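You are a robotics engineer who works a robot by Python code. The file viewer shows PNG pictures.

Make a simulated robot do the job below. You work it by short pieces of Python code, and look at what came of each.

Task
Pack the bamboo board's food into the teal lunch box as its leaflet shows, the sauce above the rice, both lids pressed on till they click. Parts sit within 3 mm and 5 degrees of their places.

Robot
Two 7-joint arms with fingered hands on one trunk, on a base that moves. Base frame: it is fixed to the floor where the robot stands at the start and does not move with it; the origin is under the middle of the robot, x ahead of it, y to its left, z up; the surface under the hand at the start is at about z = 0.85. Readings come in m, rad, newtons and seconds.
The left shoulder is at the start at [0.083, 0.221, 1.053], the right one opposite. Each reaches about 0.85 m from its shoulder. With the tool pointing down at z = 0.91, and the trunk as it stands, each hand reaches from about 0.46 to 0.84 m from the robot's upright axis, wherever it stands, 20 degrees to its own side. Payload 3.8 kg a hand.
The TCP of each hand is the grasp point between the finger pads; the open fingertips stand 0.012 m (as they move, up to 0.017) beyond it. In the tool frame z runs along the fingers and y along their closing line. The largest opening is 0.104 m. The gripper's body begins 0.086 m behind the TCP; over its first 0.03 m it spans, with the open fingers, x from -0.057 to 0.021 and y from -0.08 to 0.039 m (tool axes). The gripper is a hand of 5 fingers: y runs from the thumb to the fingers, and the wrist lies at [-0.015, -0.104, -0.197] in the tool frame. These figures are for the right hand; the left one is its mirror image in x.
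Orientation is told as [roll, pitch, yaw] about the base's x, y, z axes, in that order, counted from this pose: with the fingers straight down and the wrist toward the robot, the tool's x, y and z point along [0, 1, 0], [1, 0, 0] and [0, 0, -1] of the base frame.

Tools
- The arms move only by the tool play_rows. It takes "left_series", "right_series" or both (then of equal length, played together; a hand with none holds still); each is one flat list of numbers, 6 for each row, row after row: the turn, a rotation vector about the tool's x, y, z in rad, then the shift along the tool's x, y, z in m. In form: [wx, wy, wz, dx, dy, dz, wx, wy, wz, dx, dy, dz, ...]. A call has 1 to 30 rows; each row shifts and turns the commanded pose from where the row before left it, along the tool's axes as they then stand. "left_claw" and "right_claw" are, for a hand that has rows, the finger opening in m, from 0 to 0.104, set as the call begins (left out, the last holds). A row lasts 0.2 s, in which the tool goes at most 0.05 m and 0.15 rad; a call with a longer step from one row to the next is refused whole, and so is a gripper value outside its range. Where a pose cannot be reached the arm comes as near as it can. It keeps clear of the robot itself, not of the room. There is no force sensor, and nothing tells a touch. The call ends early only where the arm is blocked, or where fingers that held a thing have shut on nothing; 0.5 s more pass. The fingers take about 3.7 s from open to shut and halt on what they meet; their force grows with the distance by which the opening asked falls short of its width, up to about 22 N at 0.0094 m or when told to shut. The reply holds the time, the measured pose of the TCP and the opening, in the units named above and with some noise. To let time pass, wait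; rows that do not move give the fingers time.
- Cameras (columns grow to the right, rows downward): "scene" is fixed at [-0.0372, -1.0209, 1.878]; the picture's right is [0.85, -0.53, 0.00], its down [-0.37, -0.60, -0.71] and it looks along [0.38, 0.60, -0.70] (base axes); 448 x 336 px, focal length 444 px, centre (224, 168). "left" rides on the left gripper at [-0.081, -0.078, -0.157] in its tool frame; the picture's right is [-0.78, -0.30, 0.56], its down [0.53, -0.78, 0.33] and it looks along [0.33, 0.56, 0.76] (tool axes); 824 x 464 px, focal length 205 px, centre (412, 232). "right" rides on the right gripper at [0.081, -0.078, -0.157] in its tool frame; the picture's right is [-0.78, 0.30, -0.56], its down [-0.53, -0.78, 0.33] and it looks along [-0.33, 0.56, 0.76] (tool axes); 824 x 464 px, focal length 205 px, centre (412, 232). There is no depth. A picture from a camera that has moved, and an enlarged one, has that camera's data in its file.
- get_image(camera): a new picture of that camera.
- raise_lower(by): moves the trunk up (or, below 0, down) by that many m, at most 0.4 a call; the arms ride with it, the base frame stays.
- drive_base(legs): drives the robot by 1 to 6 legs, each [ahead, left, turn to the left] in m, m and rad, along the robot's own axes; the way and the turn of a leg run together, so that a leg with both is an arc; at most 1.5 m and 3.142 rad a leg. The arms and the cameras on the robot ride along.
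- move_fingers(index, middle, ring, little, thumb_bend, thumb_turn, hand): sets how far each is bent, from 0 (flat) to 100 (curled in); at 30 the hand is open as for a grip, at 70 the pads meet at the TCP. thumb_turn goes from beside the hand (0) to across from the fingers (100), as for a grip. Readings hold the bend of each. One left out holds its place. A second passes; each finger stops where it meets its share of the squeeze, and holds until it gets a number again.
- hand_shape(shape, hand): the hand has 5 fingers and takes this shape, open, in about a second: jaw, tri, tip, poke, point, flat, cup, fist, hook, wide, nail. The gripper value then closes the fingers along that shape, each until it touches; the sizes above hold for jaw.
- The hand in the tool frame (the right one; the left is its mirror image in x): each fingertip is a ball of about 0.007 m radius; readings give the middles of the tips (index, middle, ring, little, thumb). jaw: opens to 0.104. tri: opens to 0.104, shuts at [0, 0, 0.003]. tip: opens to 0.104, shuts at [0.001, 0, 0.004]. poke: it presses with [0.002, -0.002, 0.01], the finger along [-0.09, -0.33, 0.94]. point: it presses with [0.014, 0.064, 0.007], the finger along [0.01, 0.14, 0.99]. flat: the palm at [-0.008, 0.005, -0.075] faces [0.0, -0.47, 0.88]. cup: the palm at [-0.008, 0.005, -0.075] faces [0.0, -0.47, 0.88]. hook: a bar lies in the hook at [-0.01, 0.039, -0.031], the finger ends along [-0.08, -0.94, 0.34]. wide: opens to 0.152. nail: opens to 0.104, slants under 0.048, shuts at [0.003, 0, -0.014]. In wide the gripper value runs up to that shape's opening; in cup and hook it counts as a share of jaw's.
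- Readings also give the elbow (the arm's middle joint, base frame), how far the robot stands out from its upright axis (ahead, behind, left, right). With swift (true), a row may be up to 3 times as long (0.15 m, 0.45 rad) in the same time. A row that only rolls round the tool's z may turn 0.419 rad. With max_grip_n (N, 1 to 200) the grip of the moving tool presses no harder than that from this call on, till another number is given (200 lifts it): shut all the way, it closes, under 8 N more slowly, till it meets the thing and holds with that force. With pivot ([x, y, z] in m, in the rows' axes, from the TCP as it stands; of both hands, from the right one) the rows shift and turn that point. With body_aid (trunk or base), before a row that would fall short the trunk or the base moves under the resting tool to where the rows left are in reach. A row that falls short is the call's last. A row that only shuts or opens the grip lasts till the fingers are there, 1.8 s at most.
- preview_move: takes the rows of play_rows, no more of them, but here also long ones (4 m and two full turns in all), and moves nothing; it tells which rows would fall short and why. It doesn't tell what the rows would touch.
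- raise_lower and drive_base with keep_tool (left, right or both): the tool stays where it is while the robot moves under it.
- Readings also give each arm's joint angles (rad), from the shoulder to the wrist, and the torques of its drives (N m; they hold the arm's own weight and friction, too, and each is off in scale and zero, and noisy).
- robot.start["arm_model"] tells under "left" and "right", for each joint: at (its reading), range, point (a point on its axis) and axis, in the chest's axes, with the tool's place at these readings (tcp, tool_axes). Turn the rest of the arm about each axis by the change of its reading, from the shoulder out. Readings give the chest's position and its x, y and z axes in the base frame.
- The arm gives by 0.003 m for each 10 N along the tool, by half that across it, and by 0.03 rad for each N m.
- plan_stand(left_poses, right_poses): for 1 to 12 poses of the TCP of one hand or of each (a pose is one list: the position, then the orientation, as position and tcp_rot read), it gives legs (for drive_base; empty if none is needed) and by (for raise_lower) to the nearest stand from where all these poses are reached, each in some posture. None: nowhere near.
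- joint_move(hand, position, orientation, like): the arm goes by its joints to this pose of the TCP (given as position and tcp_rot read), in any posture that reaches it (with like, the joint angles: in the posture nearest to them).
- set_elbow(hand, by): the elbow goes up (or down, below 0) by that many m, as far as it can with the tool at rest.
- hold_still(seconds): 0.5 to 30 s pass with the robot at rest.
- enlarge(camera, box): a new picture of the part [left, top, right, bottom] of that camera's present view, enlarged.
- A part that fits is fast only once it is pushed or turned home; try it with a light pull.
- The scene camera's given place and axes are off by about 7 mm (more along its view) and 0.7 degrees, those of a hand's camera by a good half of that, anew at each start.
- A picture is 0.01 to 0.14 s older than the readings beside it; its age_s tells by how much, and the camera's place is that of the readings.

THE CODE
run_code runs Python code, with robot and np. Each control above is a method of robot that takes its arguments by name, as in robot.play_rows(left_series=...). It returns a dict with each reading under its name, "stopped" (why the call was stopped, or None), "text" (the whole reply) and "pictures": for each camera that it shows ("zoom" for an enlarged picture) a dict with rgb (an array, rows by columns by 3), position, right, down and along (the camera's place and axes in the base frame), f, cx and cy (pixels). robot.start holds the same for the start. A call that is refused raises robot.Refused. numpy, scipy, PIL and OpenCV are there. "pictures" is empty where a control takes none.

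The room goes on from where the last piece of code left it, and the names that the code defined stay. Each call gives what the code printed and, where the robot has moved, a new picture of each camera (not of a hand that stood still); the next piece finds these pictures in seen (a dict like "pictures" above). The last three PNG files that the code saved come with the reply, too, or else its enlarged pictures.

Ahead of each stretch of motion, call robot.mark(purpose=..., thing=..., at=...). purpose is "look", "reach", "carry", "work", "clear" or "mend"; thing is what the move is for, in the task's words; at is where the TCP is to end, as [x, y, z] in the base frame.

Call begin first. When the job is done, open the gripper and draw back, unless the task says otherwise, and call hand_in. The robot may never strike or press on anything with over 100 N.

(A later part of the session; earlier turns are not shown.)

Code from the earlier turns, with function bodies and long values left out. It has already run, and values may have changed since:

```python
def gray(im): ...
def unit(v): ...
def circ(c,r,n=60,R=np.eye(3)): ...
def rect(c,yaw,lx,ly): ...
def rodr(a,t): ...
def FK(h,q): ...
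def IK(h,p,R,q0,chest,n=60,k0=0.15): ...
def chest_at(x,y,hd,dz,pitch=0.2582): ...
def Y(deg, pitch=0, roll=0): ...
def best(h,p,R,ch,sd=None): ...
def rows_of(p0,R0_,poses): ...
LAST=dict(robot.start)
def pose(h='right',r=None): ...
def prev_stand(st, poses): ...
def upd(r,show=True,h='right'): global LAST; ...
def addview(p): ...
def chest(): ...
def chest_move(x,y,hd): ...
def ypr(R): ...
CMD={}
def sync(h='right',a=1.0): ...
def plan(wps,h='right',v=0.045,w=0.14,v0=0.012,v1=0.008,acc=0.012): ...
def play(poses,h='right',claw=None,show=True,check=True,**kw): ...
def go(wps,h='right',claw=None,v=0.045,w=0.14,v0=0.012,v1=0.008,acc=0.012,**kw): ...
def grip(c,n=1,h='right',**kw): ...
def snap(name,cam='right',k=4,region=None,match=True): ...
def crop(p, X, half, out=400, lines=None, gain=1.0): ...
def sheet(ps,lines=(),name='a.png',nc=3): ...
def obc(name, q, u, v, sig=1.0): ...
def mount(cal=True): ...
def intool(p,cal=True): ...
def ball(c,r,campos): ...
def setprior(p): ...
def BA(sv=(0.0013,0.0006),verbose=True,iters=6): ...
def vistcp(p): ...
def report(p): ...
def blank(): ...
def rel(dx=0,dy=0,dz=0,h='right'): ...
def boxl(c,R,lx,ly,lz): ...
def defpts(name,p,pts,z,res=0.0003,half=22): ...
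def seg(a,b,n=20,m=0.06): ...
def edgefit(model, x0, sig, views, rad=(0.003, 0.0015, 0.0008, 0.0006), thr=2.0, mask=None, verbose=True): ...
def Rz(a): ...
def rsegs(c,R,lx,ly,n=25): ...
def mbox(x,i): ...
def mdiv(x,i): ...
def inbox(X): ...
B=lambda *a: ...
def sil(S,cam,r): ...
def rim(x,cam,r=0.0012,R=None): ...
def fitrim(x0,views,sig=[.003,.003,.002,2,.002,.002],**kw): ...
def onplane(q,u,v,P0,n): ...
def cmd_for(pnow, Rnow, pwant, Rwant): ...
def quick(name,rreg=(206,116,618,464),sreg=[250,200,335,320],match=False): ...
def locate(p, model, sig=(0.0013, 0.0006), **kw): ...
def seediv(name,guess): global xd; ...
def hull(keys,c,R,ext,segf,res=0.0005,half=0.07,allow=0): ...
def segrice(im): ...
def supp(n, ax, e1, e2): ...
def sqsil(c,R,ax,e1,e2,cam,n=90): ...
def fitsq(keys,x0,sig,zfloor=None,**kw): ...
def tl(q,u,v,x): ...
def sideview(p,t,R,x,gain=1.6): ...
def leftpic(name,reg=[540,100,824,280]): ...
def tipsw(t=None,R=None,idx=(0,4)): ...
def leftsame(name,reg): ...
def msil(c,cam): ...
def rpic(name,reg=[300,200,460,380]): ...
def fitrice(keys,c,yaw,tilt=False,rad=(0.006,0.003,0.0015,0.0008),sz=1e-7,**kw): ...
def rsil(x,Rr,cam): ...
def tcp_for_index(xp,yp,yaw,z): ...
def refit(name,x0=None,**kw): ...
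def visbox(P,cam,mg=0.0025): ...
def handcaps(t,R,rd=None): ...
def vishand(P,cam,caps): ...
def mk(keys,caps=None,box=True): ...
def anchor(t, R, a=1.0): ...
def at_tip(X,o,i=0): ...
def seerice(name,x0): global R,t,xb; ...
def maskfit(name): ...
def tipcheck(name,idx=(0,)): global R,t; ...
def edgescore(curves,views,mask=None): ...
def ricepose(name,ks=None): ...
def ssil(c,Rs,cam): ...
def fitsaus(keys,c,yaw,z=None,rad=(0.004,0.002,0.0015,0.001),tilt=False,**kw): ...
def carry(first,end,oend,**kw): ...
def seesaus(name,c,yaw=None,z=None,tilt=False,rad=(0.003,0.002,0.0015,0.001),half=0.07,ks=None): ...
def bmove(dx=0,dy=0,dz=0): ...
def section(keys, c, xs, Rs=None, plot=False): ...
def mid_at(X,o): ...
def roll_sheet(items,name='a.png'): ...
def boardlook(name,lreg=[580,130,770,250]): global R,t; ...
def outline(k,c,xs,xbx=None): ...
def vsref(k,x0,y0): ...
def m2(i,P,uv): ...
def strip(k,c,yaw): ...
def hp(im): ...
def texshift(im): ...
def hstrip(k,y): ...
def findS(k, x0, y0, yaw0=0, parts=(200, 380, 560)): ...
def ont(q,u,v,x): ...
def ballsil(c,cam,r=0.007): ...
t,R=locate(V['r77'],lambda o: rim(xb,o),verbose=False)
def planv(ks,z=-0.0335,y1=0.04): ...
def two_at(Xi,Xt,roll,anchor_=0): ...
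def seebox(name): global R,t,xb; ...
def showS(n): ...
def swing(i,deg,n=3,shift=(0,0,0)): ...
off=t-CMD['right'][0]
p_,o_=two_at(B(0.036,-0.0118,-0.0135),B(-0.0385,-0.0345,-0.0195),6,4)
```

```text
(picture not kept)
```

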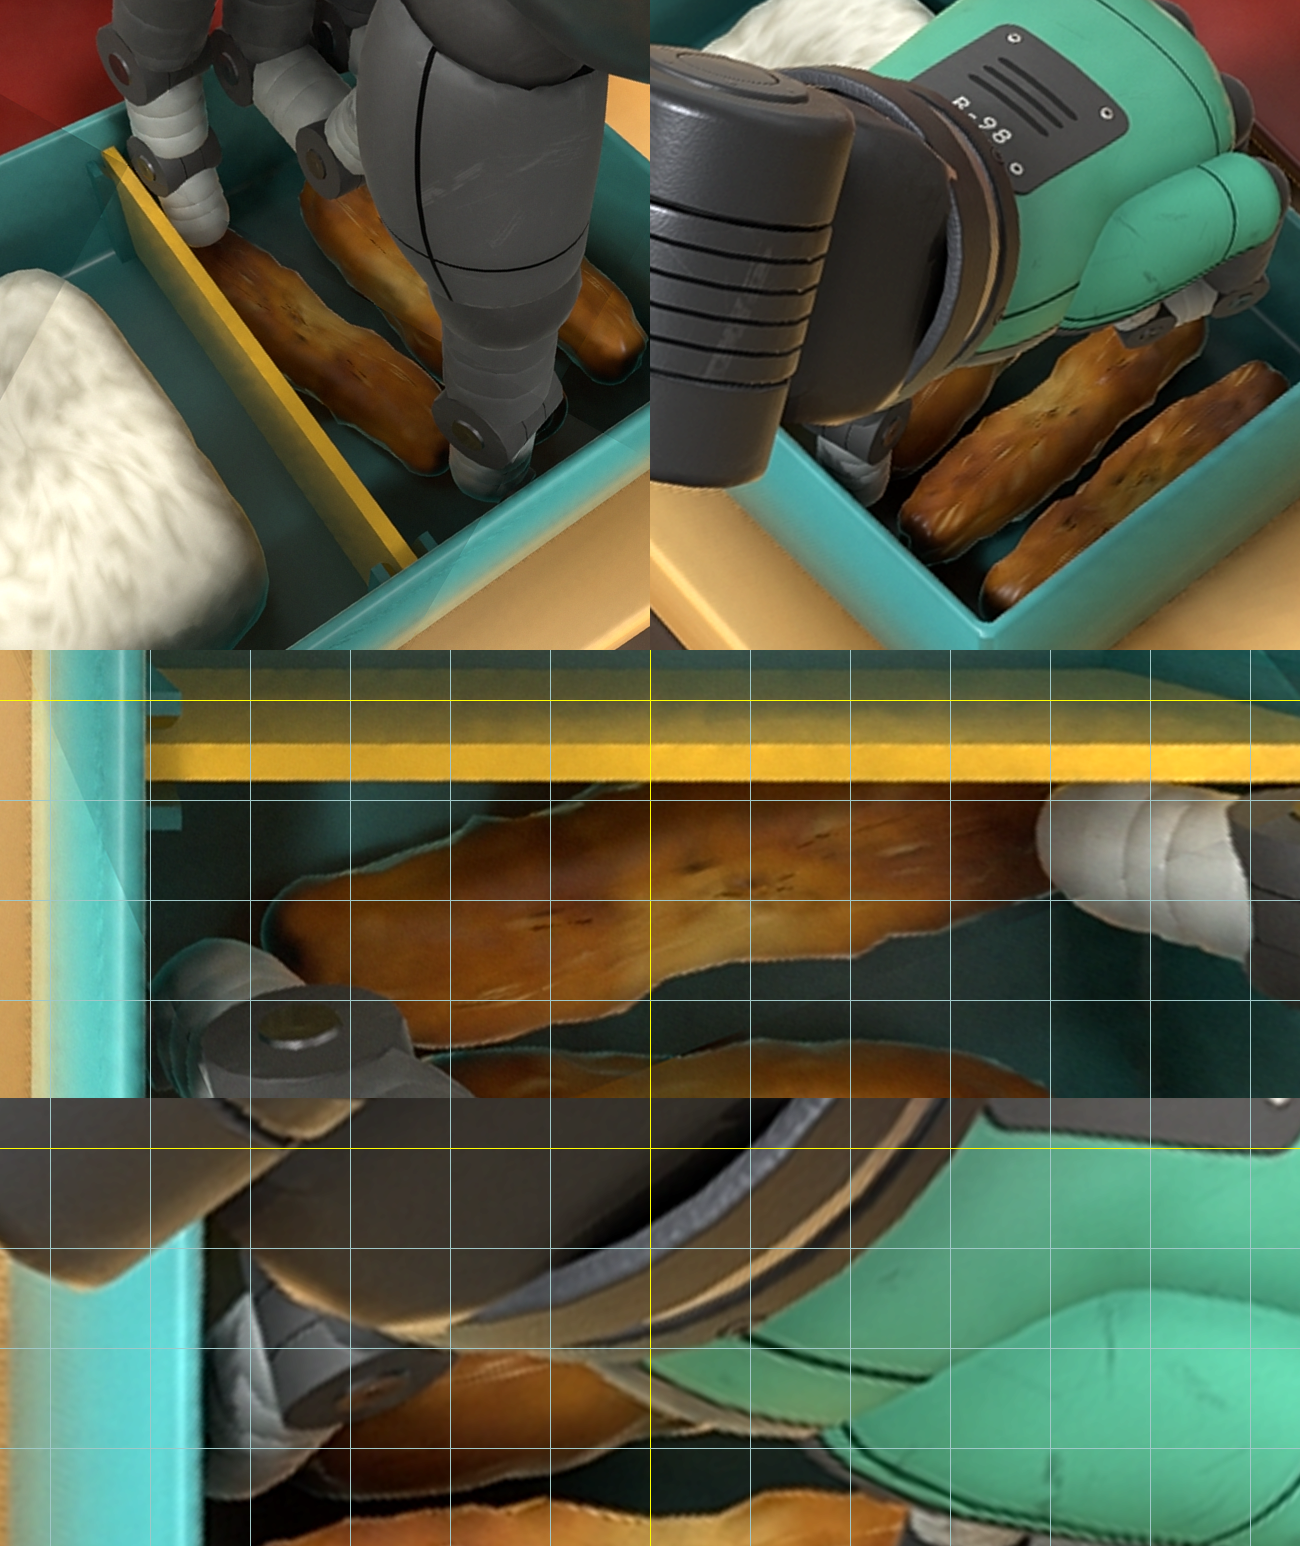

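```python
upd(robot.move_fingers(thumb_bend=41,hand='right')); print(LAST['right_bend'],LAST['right_fingertips'])
swing(0,-3.0,4)
seebox('87'); showS('87'); findS('s87',0.005,-0.0165,9.5); print(LAST['right_bend'],LAST['right_fingertips'])
```

```text
t 257.0 stopped: None | pos [0.4571, -0.5863, 0.8789] rpy [ 6.1 -6.5 -0.9] w 0.0682
   q [-0.665, 0.737, 1.491, 0.853, 1.517, -1.346, -1.22] tau [-6.08, 8.45, 2.89, 2.26, 0.37, 0.12, -0.06] elbow [0.2204, -0.3113, 1.0913] base [0.1682, 0.1386, 0.346] chest [0.1545, 0.1315, 1.2425]
[55.0, 93.0, 95.0, 96.0, 33.0, 100.0] [[0.0055, 0.0266, 0.0034], [-0.0087, -0.004, -0.0464], [-0.0248, -0.0072, -0.0553], [-0.038, -0.0085, -0.0618], [-0.0057, -0.0551, 0.0025]]
t 258.1 stopped: None | pos [0.458, -0.5855, 0.8789] rpy [ 5.9 -6.4 -4.1] w 0.0682
   q [-0.667, 0.695, 1.492, 0.923, 1.499, -1.309, -1.148] tau [-5.84, 8.69, 3.4, 2.34, 0.35, 0.3, -0.03] elbow [0.2095, -0.3063, 1.0866] base [0.1682, 0.1386, 0.346] chest [0.1546, 0.1315, 1.2425]
   rows 4 meas-cmd mm [ 0.3 -1.6  2.3] deg [-0.08 -0.5  -0.1 ]
[ 0.4495 -0.5651  0.8957 -6.1218]
seen tcp [ 0.4571 -0.5843  0.8792] [-3.93 -6.45  5.93] | minus cmd [-0.6 -0.4  2.7] [ 0.06 -0.59 -0.07]
tips [array([ 36.5, -10. , -16.5]), array([-44.6, -25.8, -25.7])] seen-read [-0.9  1.2  0.3]
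r87 [-0.0843  0.0443  0.1417]
s87 [-0.4313 -0.4995  0.9765]
s87 markings say (x, y, match): [(4.1, -24.9, 0.3), (3.8, -12.2, 0.48), (-1.0, -16.5, 0.2)]
[55.0, 93.0, 95.0, 96.0, 33.0, 100.0] [[0.0069, 0.027, 0.0038], [-0.0087, -0.004, -0.0464], [-0.0248, -0.0072, -0.0553], [-0.038, -0.0085, -0.0618], [-0.0057, -0.0551, 0.0025]]
at 258 s; pictures: scene, right, z.png, a.png
```

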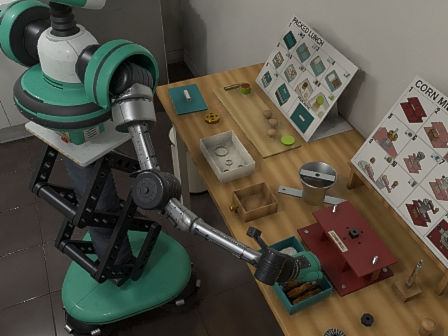

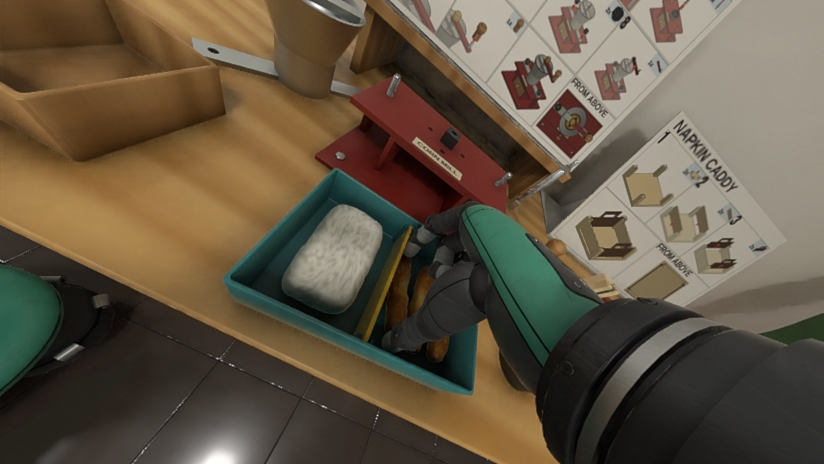

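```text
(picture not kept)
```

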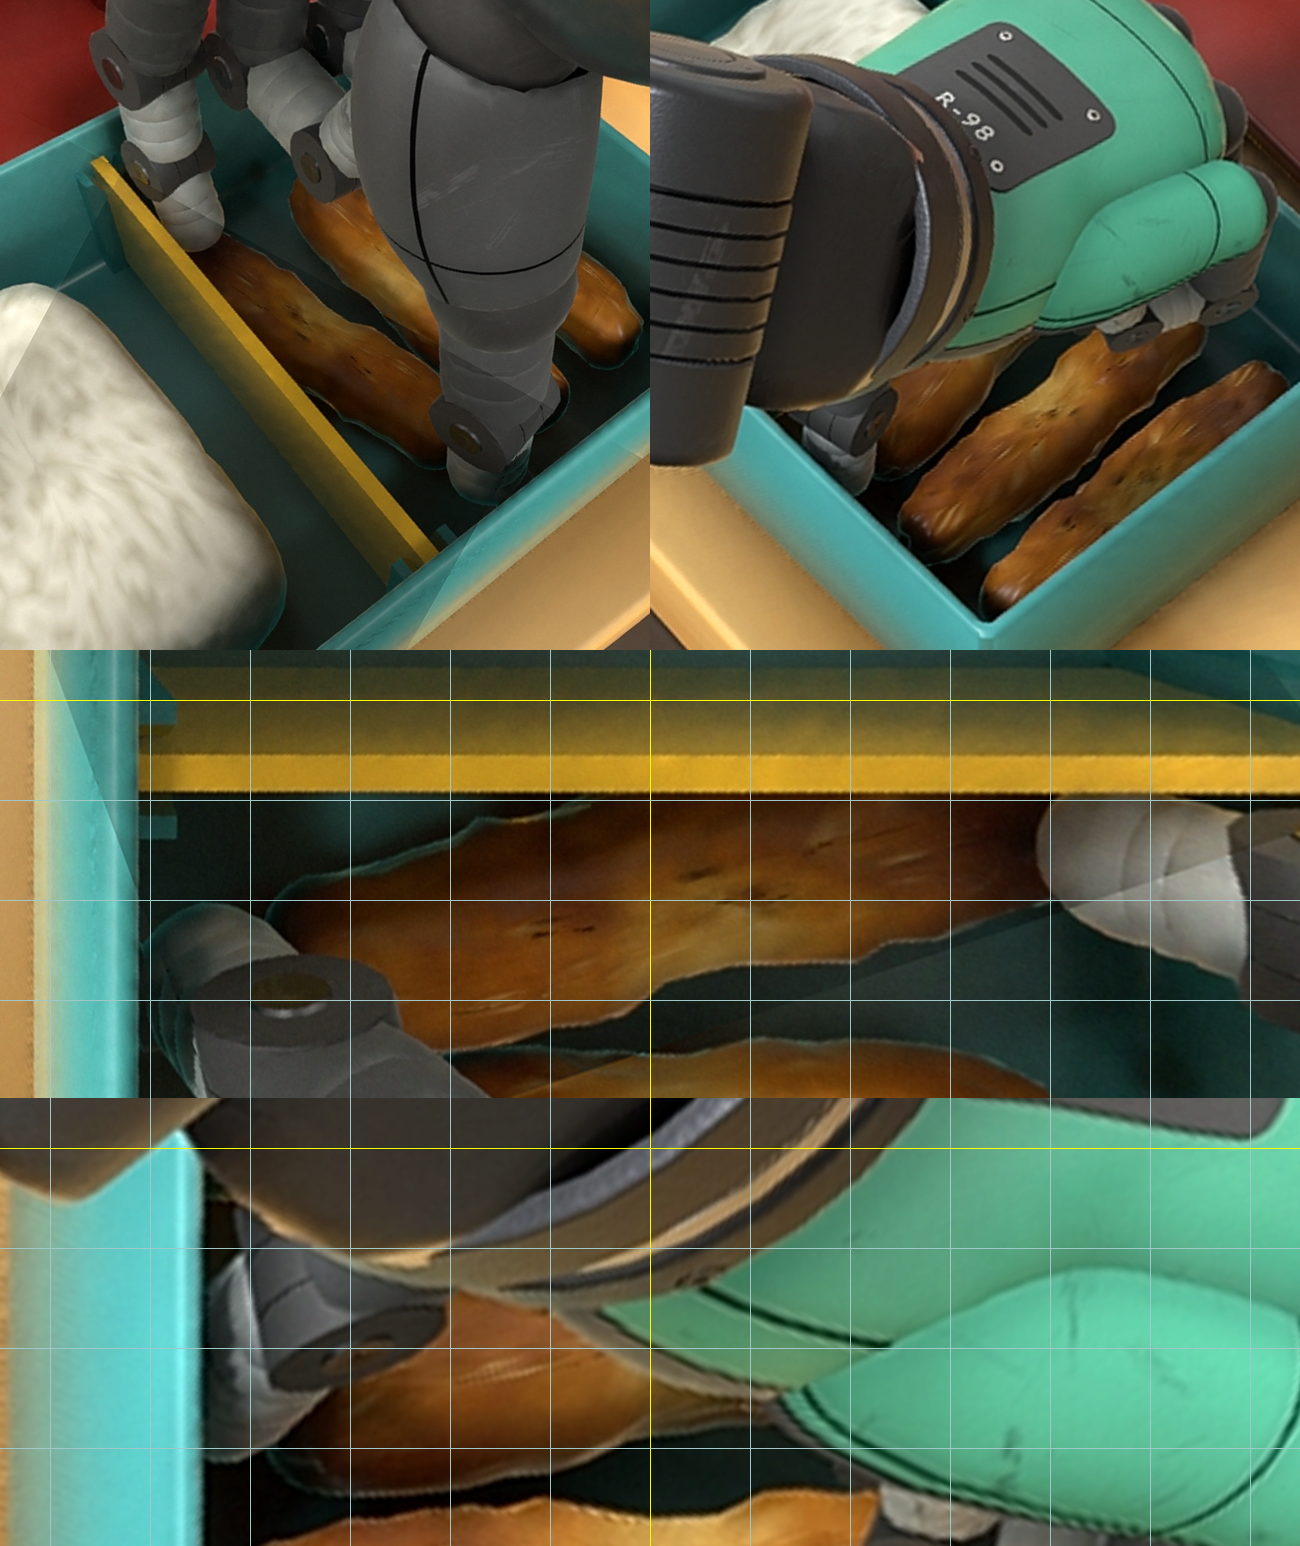

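```python
go([(bmove(-0.0025,-0.0005,0),None)],v=0.0013,max_grip_n=6)
upd(robot.move_fingers(thumb_bend=39,hand='right')); print(LAST['right_bend'],LAST['right_fingertips'])
seebox('88'); showS('88'); findS('s88',0.004,-0.018,12)
```

```text
t 258.9 stopped: None | pos [0.4529, -0.5843, 0.8787] rpy [ 5.9 -6.4 -4.1] w 0.0651
   q [-0.668, 0.691, 1.496, 0.923, 1.499, -1.311, -1.152] tau [-6.68, 8.49, 3.28, 2.2, 0.4, 0.16, -0.07] elbow [0.2102, -0.3046, 1.0815] base [0.1683, 0.1386, 0.346] chest [0.1544, 0.1315, 1.2425]
   rows 2 meas-cmd mm [-2.3 -0.2  2.1] deg [-0.13 -0.5  -0.1 ]
t 260.2 stopped: None | pos [0.453, -0.5844, 0.8788] rpy [ 6.  -6.3 -4.1] w 0.0618
   q [-0.67, 0.691, 1.496, 0.925, 1.499, -1.311, -1.15] tau [-5.54, 8.35, 3.18, 2.09, 0.44, 0.12, -0.12] elbow [0.2102, -0.3046, 1.0815] base [0.1683, 0.1386, 0.346] chest [0.1544, 0.1315, 1.2425]
[54.0, 93.0, 95.0, 96.0, 40.0, 100.0] [[0.0068, 0.0273, 0.0048], [-0.0087, -0.004, -0.0464], [-0.0248, -0.0072, -0.0553], [-0.038, -0.0085, -0.0618], [-0.0066, -0.0474, 0.0027]]
[ 0.4494 -0.565   0.8957 -6.0887]
seen tcp [ 0.4543 -0.5847  0.8793] [-4.   -6.39  5.97] | minus cmd [-0.8 -0.6  2.7] [-0.01 -0.52 -0.03]
tips [array([ 34.2, -10.8, -17.4]), array([-39.5, -27. , -25. ])] seen-read [ 1.3 -0.3  0.5]
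r88 [-0.0867  0.0437  0.1419]
s88 [-0.4315 -0.4993  0.9765]
s88 markings say (x, y, match): [(5.4, -17.9, 0.27), (2.5, -11.8, 0.48), (7.1, -18.2, 0.22)]
at 260 s; pictures: scene, right, z.png, a.png
```

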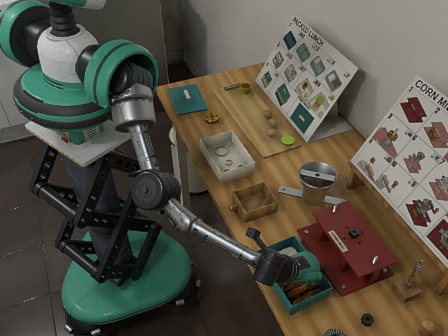

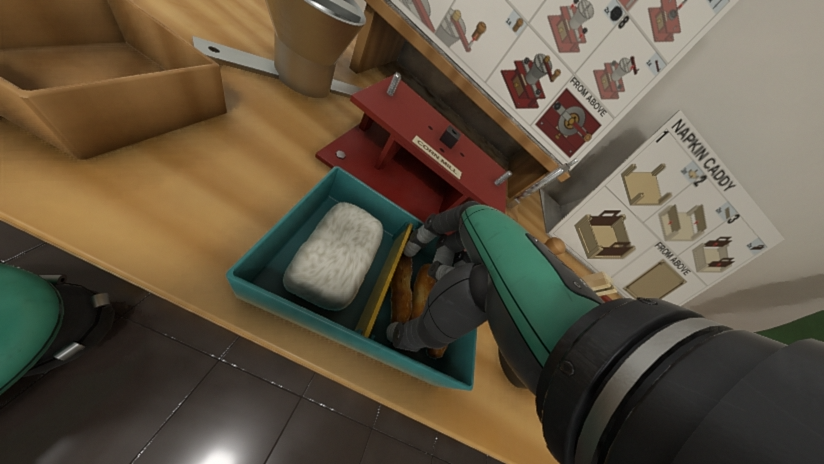

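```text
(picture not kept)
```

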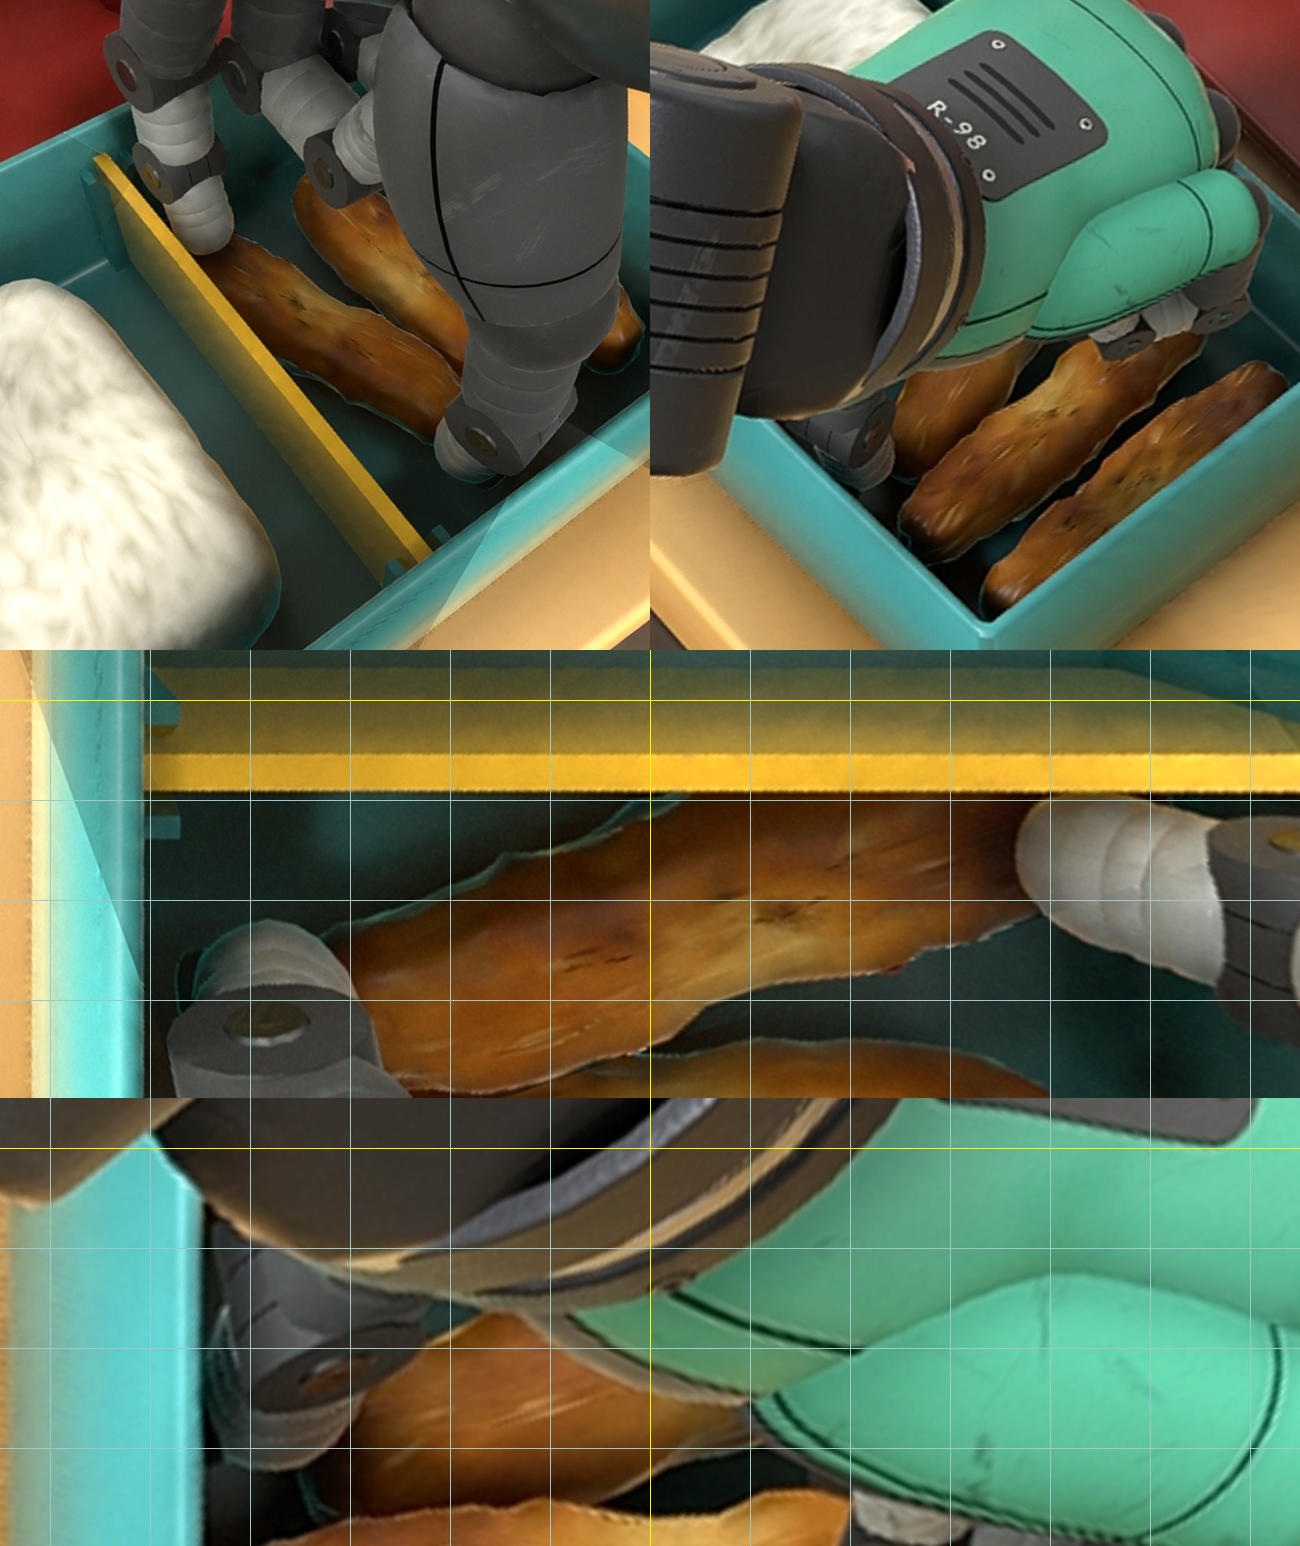

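```python
upd(robot.move_fingers(thumb_bend=33,hand='right')); print(LAST['right_bend'],LAST['right_fingertips'])
seebox('89'); showS('89')
```

```text
t 261.5 stopped: None | pos [0.453, -0.5844, 0.8788] rpy [ 6.  -6.4 -4.1] w 0.0672
   q [-0.668, 0.691, 1.496, 0.923, 1.499, -1.311, -1.152] tau [-6.23, 8.2, 2.95, 2.11, 0.36, 0.14, -0.06] elbow [0.2102, -0.3046, 1.0815] base [0.1682, 0.1386, 0.346] chest [0.1544, 0.1315, 1.2425]
[54.0, 93.0, 95.0, 96.0, 35.0, 100.0] [[0.0068, 0.0273, 0.0048], [-0.0087, -0.004, -0.0464], [-0.0248, -0.0072, -0.0553], [-0.038, -0.0085, -0.0618], [-0.0078, -0.0543, 0.0019]]
[ 0.4494 -0.565   0.8957 -6.1017]
seen tcp [ 0.4544 -0.5847  0.8792] [-4.02 -6.47  6.  ] | minus cmd [-0.8 -0.6  2.7] [-0.03 -0.61  0.  ]
tips [array([ 34.3, -10.8, -17.4]), array([-46.3, -28.5, -25.3])] seen-read [ 1.4 -0.3  0.4]
r89 [-0.0868  0.0436  0.1418]
s89 [-0.4314 -0.4993  0.9765]
at 261 s; pictures: scene, right, z.png, a.png
```

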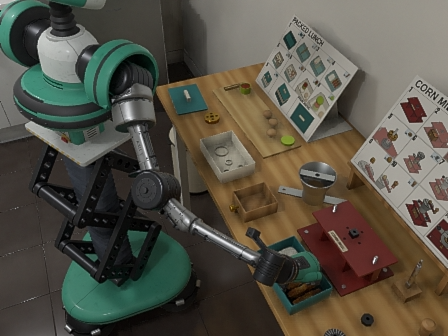

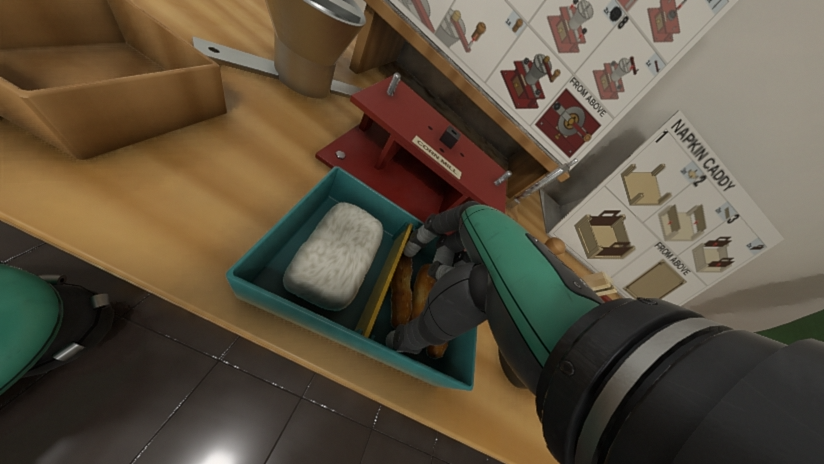

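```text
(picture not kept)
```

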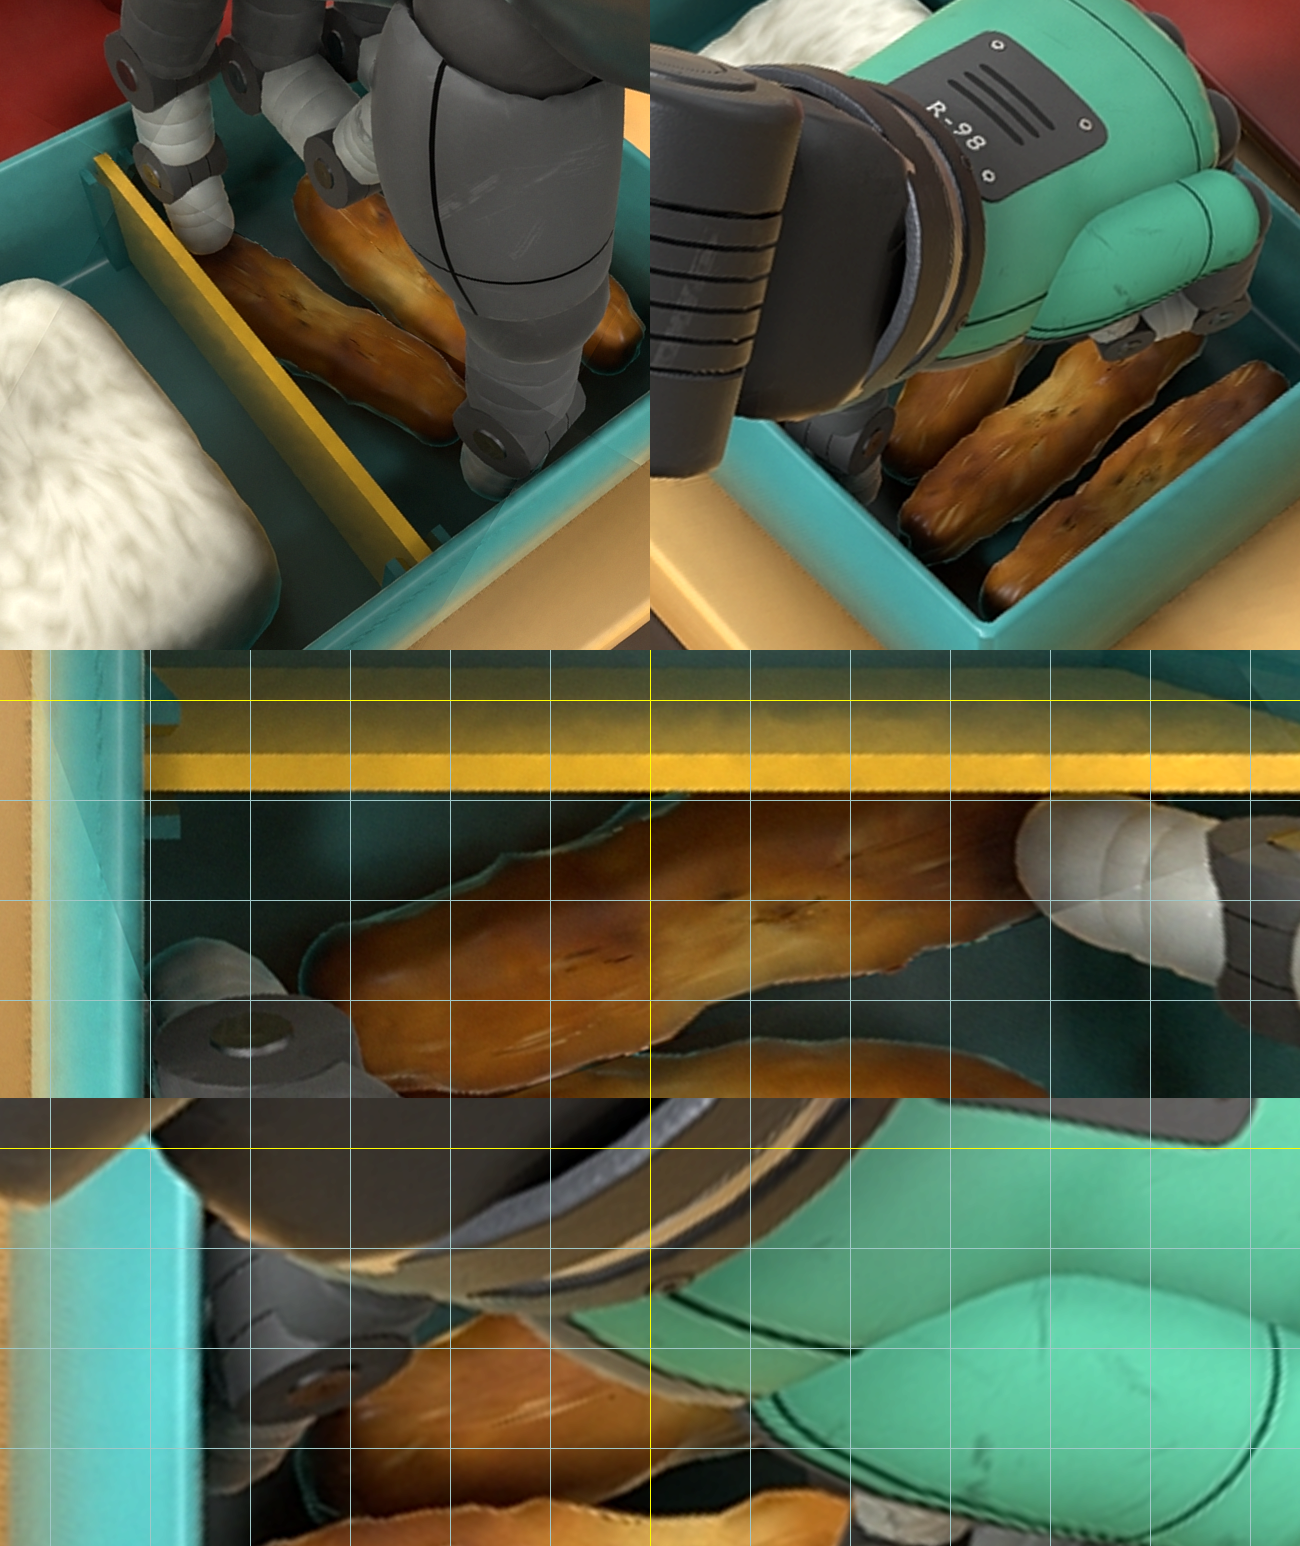

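```python
for o in [(17,-1,6),(17,-1,10),(13,-1,8),(13,3,8)]:
    p_=at_tip(B(0.040,-0.0115,-0.019),o,0)[0]
    print(o,robot.preview_move(right_series=rows_of(*CMD['right'],plan([(bmove(0,0,0.012),None),(p_+[0,0,0.012],o),(p_,o)],v=0.01,w=0.1)))['text'][:300])
print(best('right',p_,Y(17,-1,8),chest_move(0.168,0.1386,19.8),[np.array(LAST['right_joint angles'])]))
```

```text
(17, -1, 6) right hand would fall short: row 6 (row 6: the arm is stretched; short by 0.004 m and 0.035 rad; the last pose is in reach with the trunk moved by -0.05 m; with body_aid the robot looks for a place from which the rows are in reach)
right fingertips at the last pose, as now bent (base frame): [[0.486
(17, -1, 10) right hand would fall short: row 5, 6 (row 5: the arm is stretched; short by 0.003 m and 0.052 rad; no clear posture reaches the last pose from here; it does with the base -0.071 m ahead and -0.071 to the left; it does with the tool turned by [-0.506, -0.157, -0.017] rad about the base axes; with bo
(13, -1, 8) right hand would fall short: row 6 (row 6: the arm is stretched; short by 0.005 m and 0.0 rad; the last pose is in reach with the trunk moved by -0.05 m; with body_aid the robot looks for a place from which the rows are in reach)
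right fingertips at the last pose, as now bent (base frame): [[0.486, 
(13, 3, 8) every row is in reach
right fingertips at the last pose, as now bent (base frame): [[0.487, -0.581, 0.877], [0.464, -0.61, 0.928], [0.465, -0.627, 0.934], [0.467, -0.64, 0.939], [0.411, -0.614, 0.882]]
(array([-0.9433,  1.2025,  0.5619,  0.2771,  2.6446, -1.423 , -1.6741]), np.float64(0.01599992332142388), np.float64(0.2086696775503345), array([ 0.3028, -0.3457,  1.1706]))
at 261 s; pictures: scene
```

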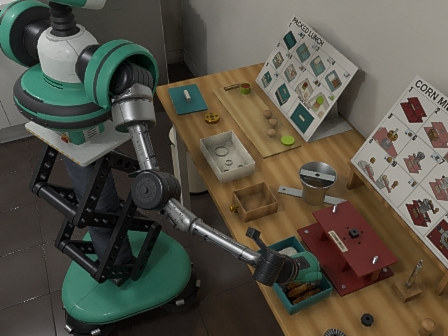

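```python
go([(bmove(0.001,0,0.009),None),at_tip(B(0.033,-0.015,-0.005),(8,0,0),0)],v=0.008,w=0.1,max_grip_n=200)
upd(robot.move_fingers(thumb_bend=60,hand='right')); print(LAST['right_bend'],LAST['right_fingertips'])
seebox('90'); showS('90')
p_,o_=two_at(B(0.033,-0.0138,-0.017),B(-0.005,-0.0345,-0.0195),0,4)
```

```text
t 262.8 stopped: None | pos [0.4518, -0.5954, 0.8957] rpy [-0.3 -0.2  8.2] w 0.0681
   q [-0.733, 0.791, 1.477, 0.878, 1.473, -1.386, -1.304] tau [-5.03, 9.24, 3.76, 2.21, 0.72, 0.31, -0.03] elbow [0.2209, -0.3225, 1.1041] base [0.1683, 0.1386, 0.346] chest [0.1546, 0.1312, 1.2425]
   rows 4 meas-cmd mm [-2.8 -1.4  0.2] deg [ 0.19 -0.17 -0.34]
t 263.7 stopped: None | pos [0.4522, -0.5955, 0.8952] rpy [-0.3 -0.2  8.1] w 0.0335
   q [-0.733, 0.791, 1.477, 0.876, 1.473, -1.386, -1.304] tau [-5.67, 8.55, 4.09, 2.36, 0.73, 0.24, 0.0] elbow [0.2209, -0.3225, 1.1041] base [0.1682, 0.1386, 0.346] chest [0.155, 0.1317, 1.2417]
[54.0, 93.0, 95.0, 96.0, 59.0, 100.0] [[0.0068, 0.0273, 0.0048], [-0.0087, -0.004, -0.0464], [-0.0248, -0.0072, -0.0553], [-0.038, -0.0085, -0.0618], [-0.0021, -0.0206, 0.0028]]
[ 0.4496 -0.565   0.8957 -6.1548]
seen tcp [ 0.4536 -0.5941  0.896 ] [ 8.11 -0.19 -0.33] | minus cmd [-1.  -0.1  0.5] [ 0.11 -0.19 -0.33]
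tips [array([ 31.9, -15.2,  -4.5]), array([-12.3, -35.6,  -2.6])] seen-read [1.4 1.4 0.8]
r90 [-0.0849  0.0348  0.1593]
s90 [-0.4311 -0.4998  0.9765]
orient [11.9 -5.8  0. ] spacing 48.8 wanted 43.3
at 264 s; pictures: scene, right, z.png, a.png
```

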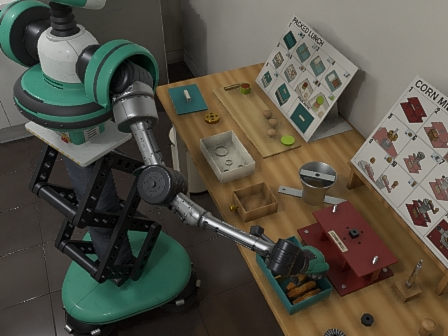

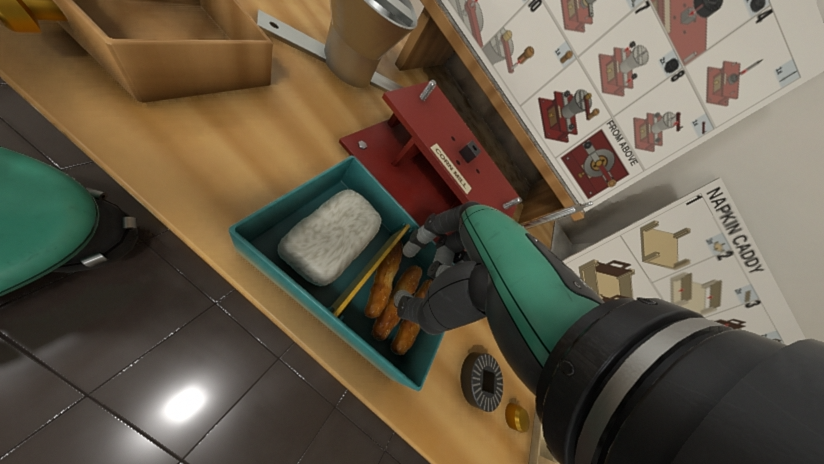

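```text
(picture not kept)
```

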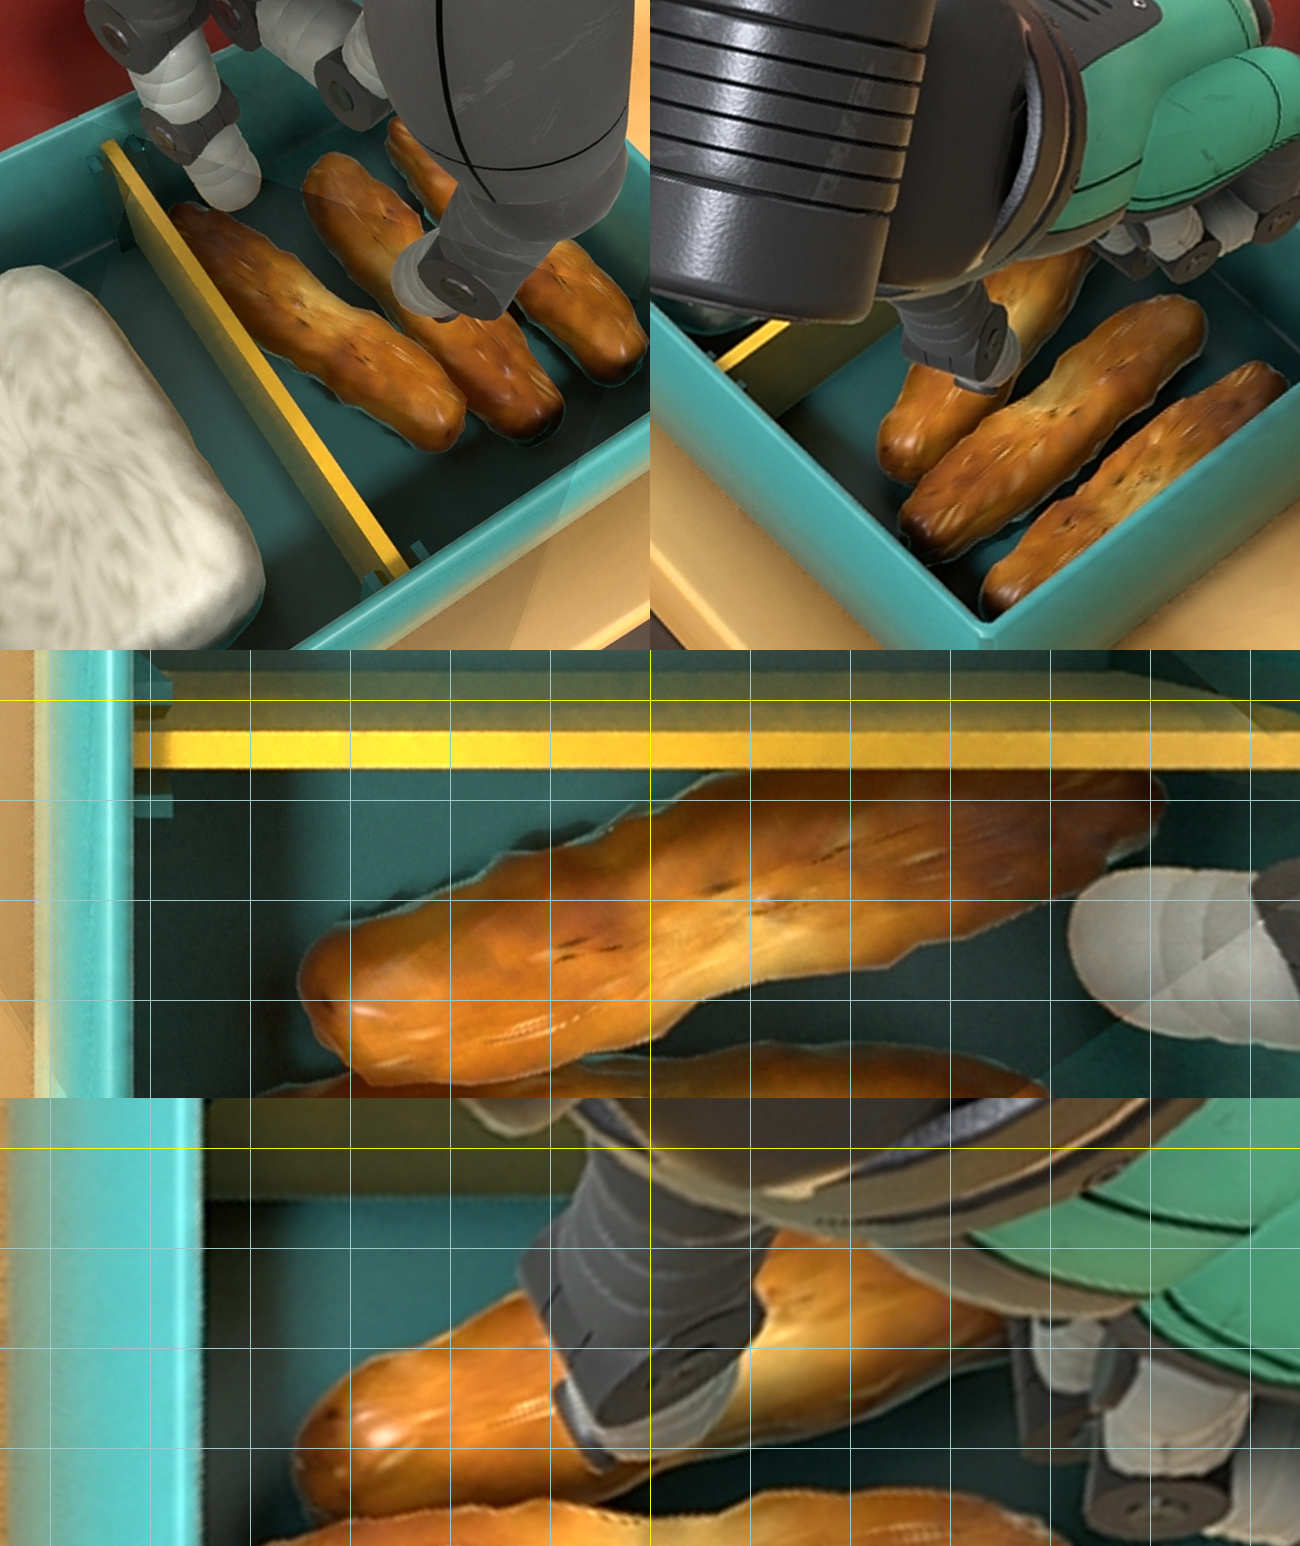

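```python
off=t-CMD['right'][0]+[0.0006,0.0004,0.0005]
p_,o_=two_at(B(0.038,-0.0128,-0.017),B(-0.0053,-0.035,-0.0183),2,0)
go([(p_-off+[0,0,0.006],o_),(p_-off+[0,0,-0.0018],o_)],v=0.003,w=0.05)
print(LAST['right_bend'],LAST['right_fingertips'])
seebox('91'); showS('91')
```

```text
orient [10.4 -3.6  2. ] spacing 48.8 wanted 48.7
t 265.6 stopped: None | pos [0.4612, -0.5943, 0.881] rpy [ 1.5 -3.8 10.3] w 0.0331
   q [-0.667, 0.864, 1.463, 0.679, 1.515, -1.412, -1.447] tau [-4.39, 9.06, 2.48, 1.66, 0.38, 0.09, -0.11] elbow [0.2492, -0.3237, 1.1131] base [0.1682, 0.1386, 0.346] chest [0.1548, 0.1321, 1.2417]
   rows 7 meas-cmd mm [ 0.7 -0.4  2.2] deg [-0.08 -0.21 -0.51]
[55.0, 93.0, 95.0, 96.0, 61.0, 100.0] [[0.0073, 0.0259, 0.0037], [-0.0087, -0.004, -0.0464], [-0.0248, -0.0072, -0.0553], [-0.038, -0.0085, -0.0618], [-0.0018, -0.0212, 0.0029]]
[ 0.4496 -0.5651  0.8957 -6.0792]
seen tcp [ 0.4602 -0.594   0.8811] [10.3  -3.79  1.51] | minus cmd [-0.4 -0.1  2.3] [-0.1  -0.22 -0.49]
tips [array([ 36.5, -13.2, -16.4]), array([ -6.1, -35.2, -19. ])] seen-read [-1.   0.3  0.1]
r91 [-0.0889  0.0245  0.142 ]
s91 [-0.4318 -0.4992  0.9765]
at 266 s; pictures: scene, right, z.png, a.png
```

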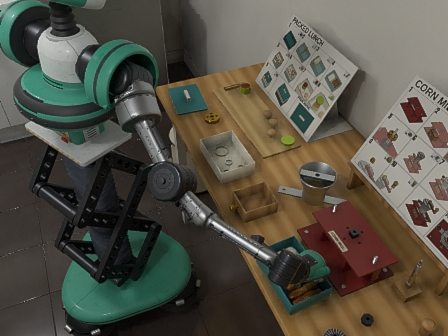

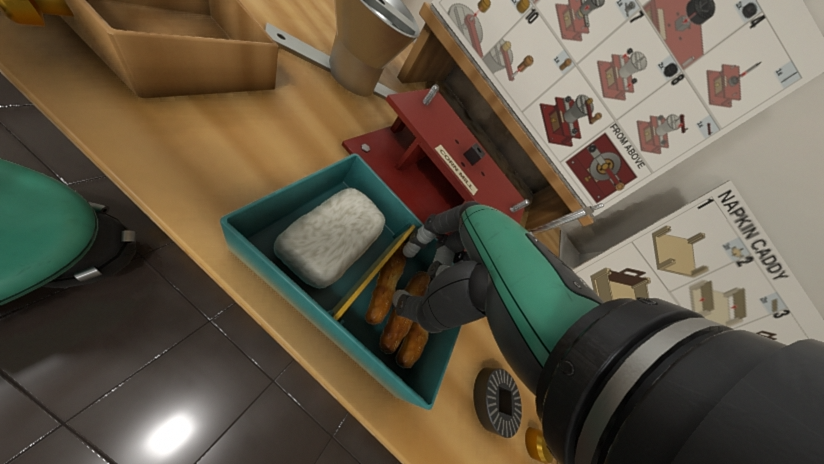

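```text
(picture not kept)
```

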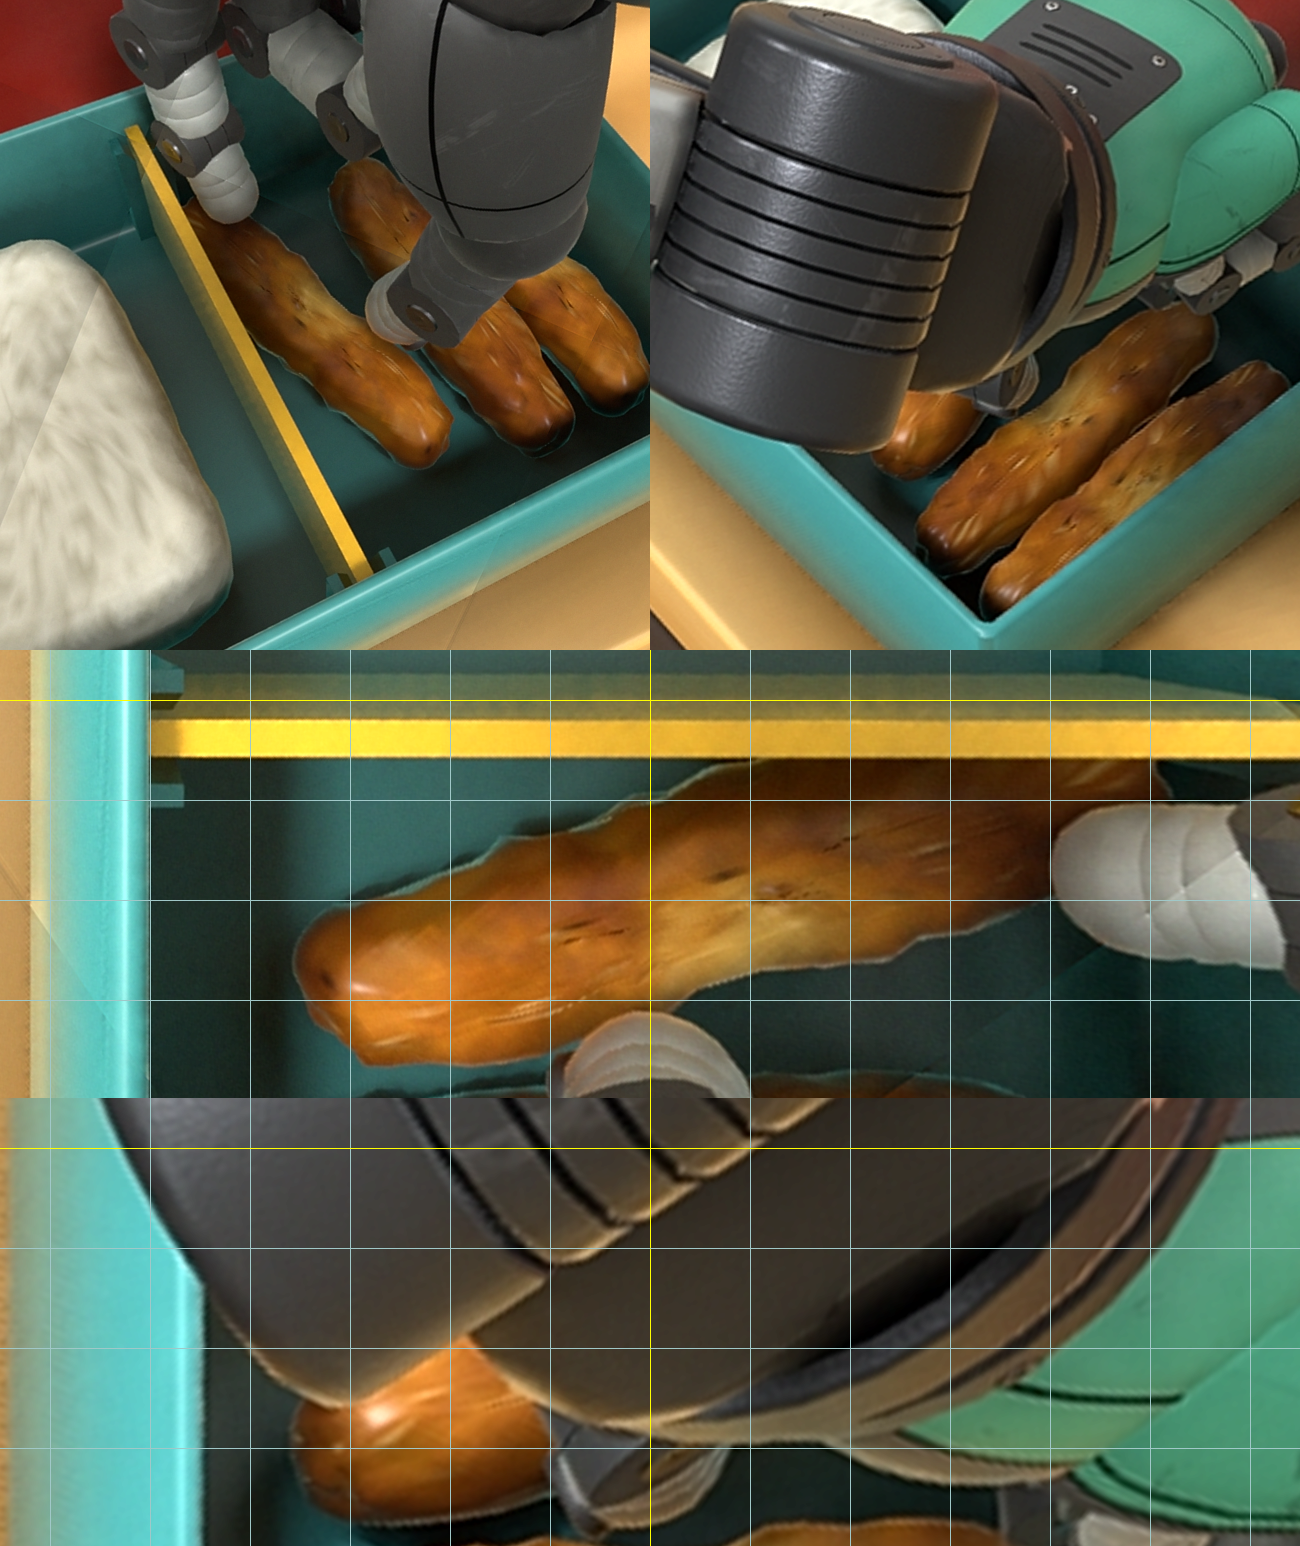

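```python
swing(0,-7.0,5)
print(LAST['right_bend'],LAST['right_fingertips'])
seebox('92'); showS('92')
```

```text
t 266.9 stopped: None | pos [0.4584, -0.5937, 0.8807] rpy [ 2.1 -3.8  3.2] w 0.0327
   q [-0.677, 0.768, 1.473, 0.846, 1.485, -1.346, -1.276] tau [-6.14, 8.18, 2.96, 2.37, 0.32, 0.28, -0.02] elbow [0.2286, -0.3163, 1.0962] base [0.1683, 0.1386, 0.346] chest [0.1547, 0.1322, 1.2417]
   rows 5 meas-cmd mm [-0.9 -2.8  1.9] deg [-0.18 -0.21  0.12]
[55.0, 93.0, 95.0, 96.0, 59.0, 100.0] [[0.0074, 0.0271, 0.0039], [-0.0087, -0.004, -0.0464], [-0.0248, -0.0072, -0.0553], [-0.038, -0.0085, -0.0618], [-0.0025, -0.0201, 0.0033]]
[ 0.4497 -0.5651  0.8957 -6.0987]
seen tcp [ 0.4587 -0.5916  0.8811] [ 3.39 -3.84  2.13] | minus cmd [-0.6 -0.7  2.3] [-0.   -0.26  0.13]
tips [array([ 37.5, -13.4, -16.4]), array([ -7.3, -31. , -19.3])] seen-read [0.3 2.1 0.4]
r92 [-0.0835  0.0369  0.1428]
s92 [-0.4317 -0.4993  0.9765]
at 267 s; pictures: scene, right, z.png, a.png
```

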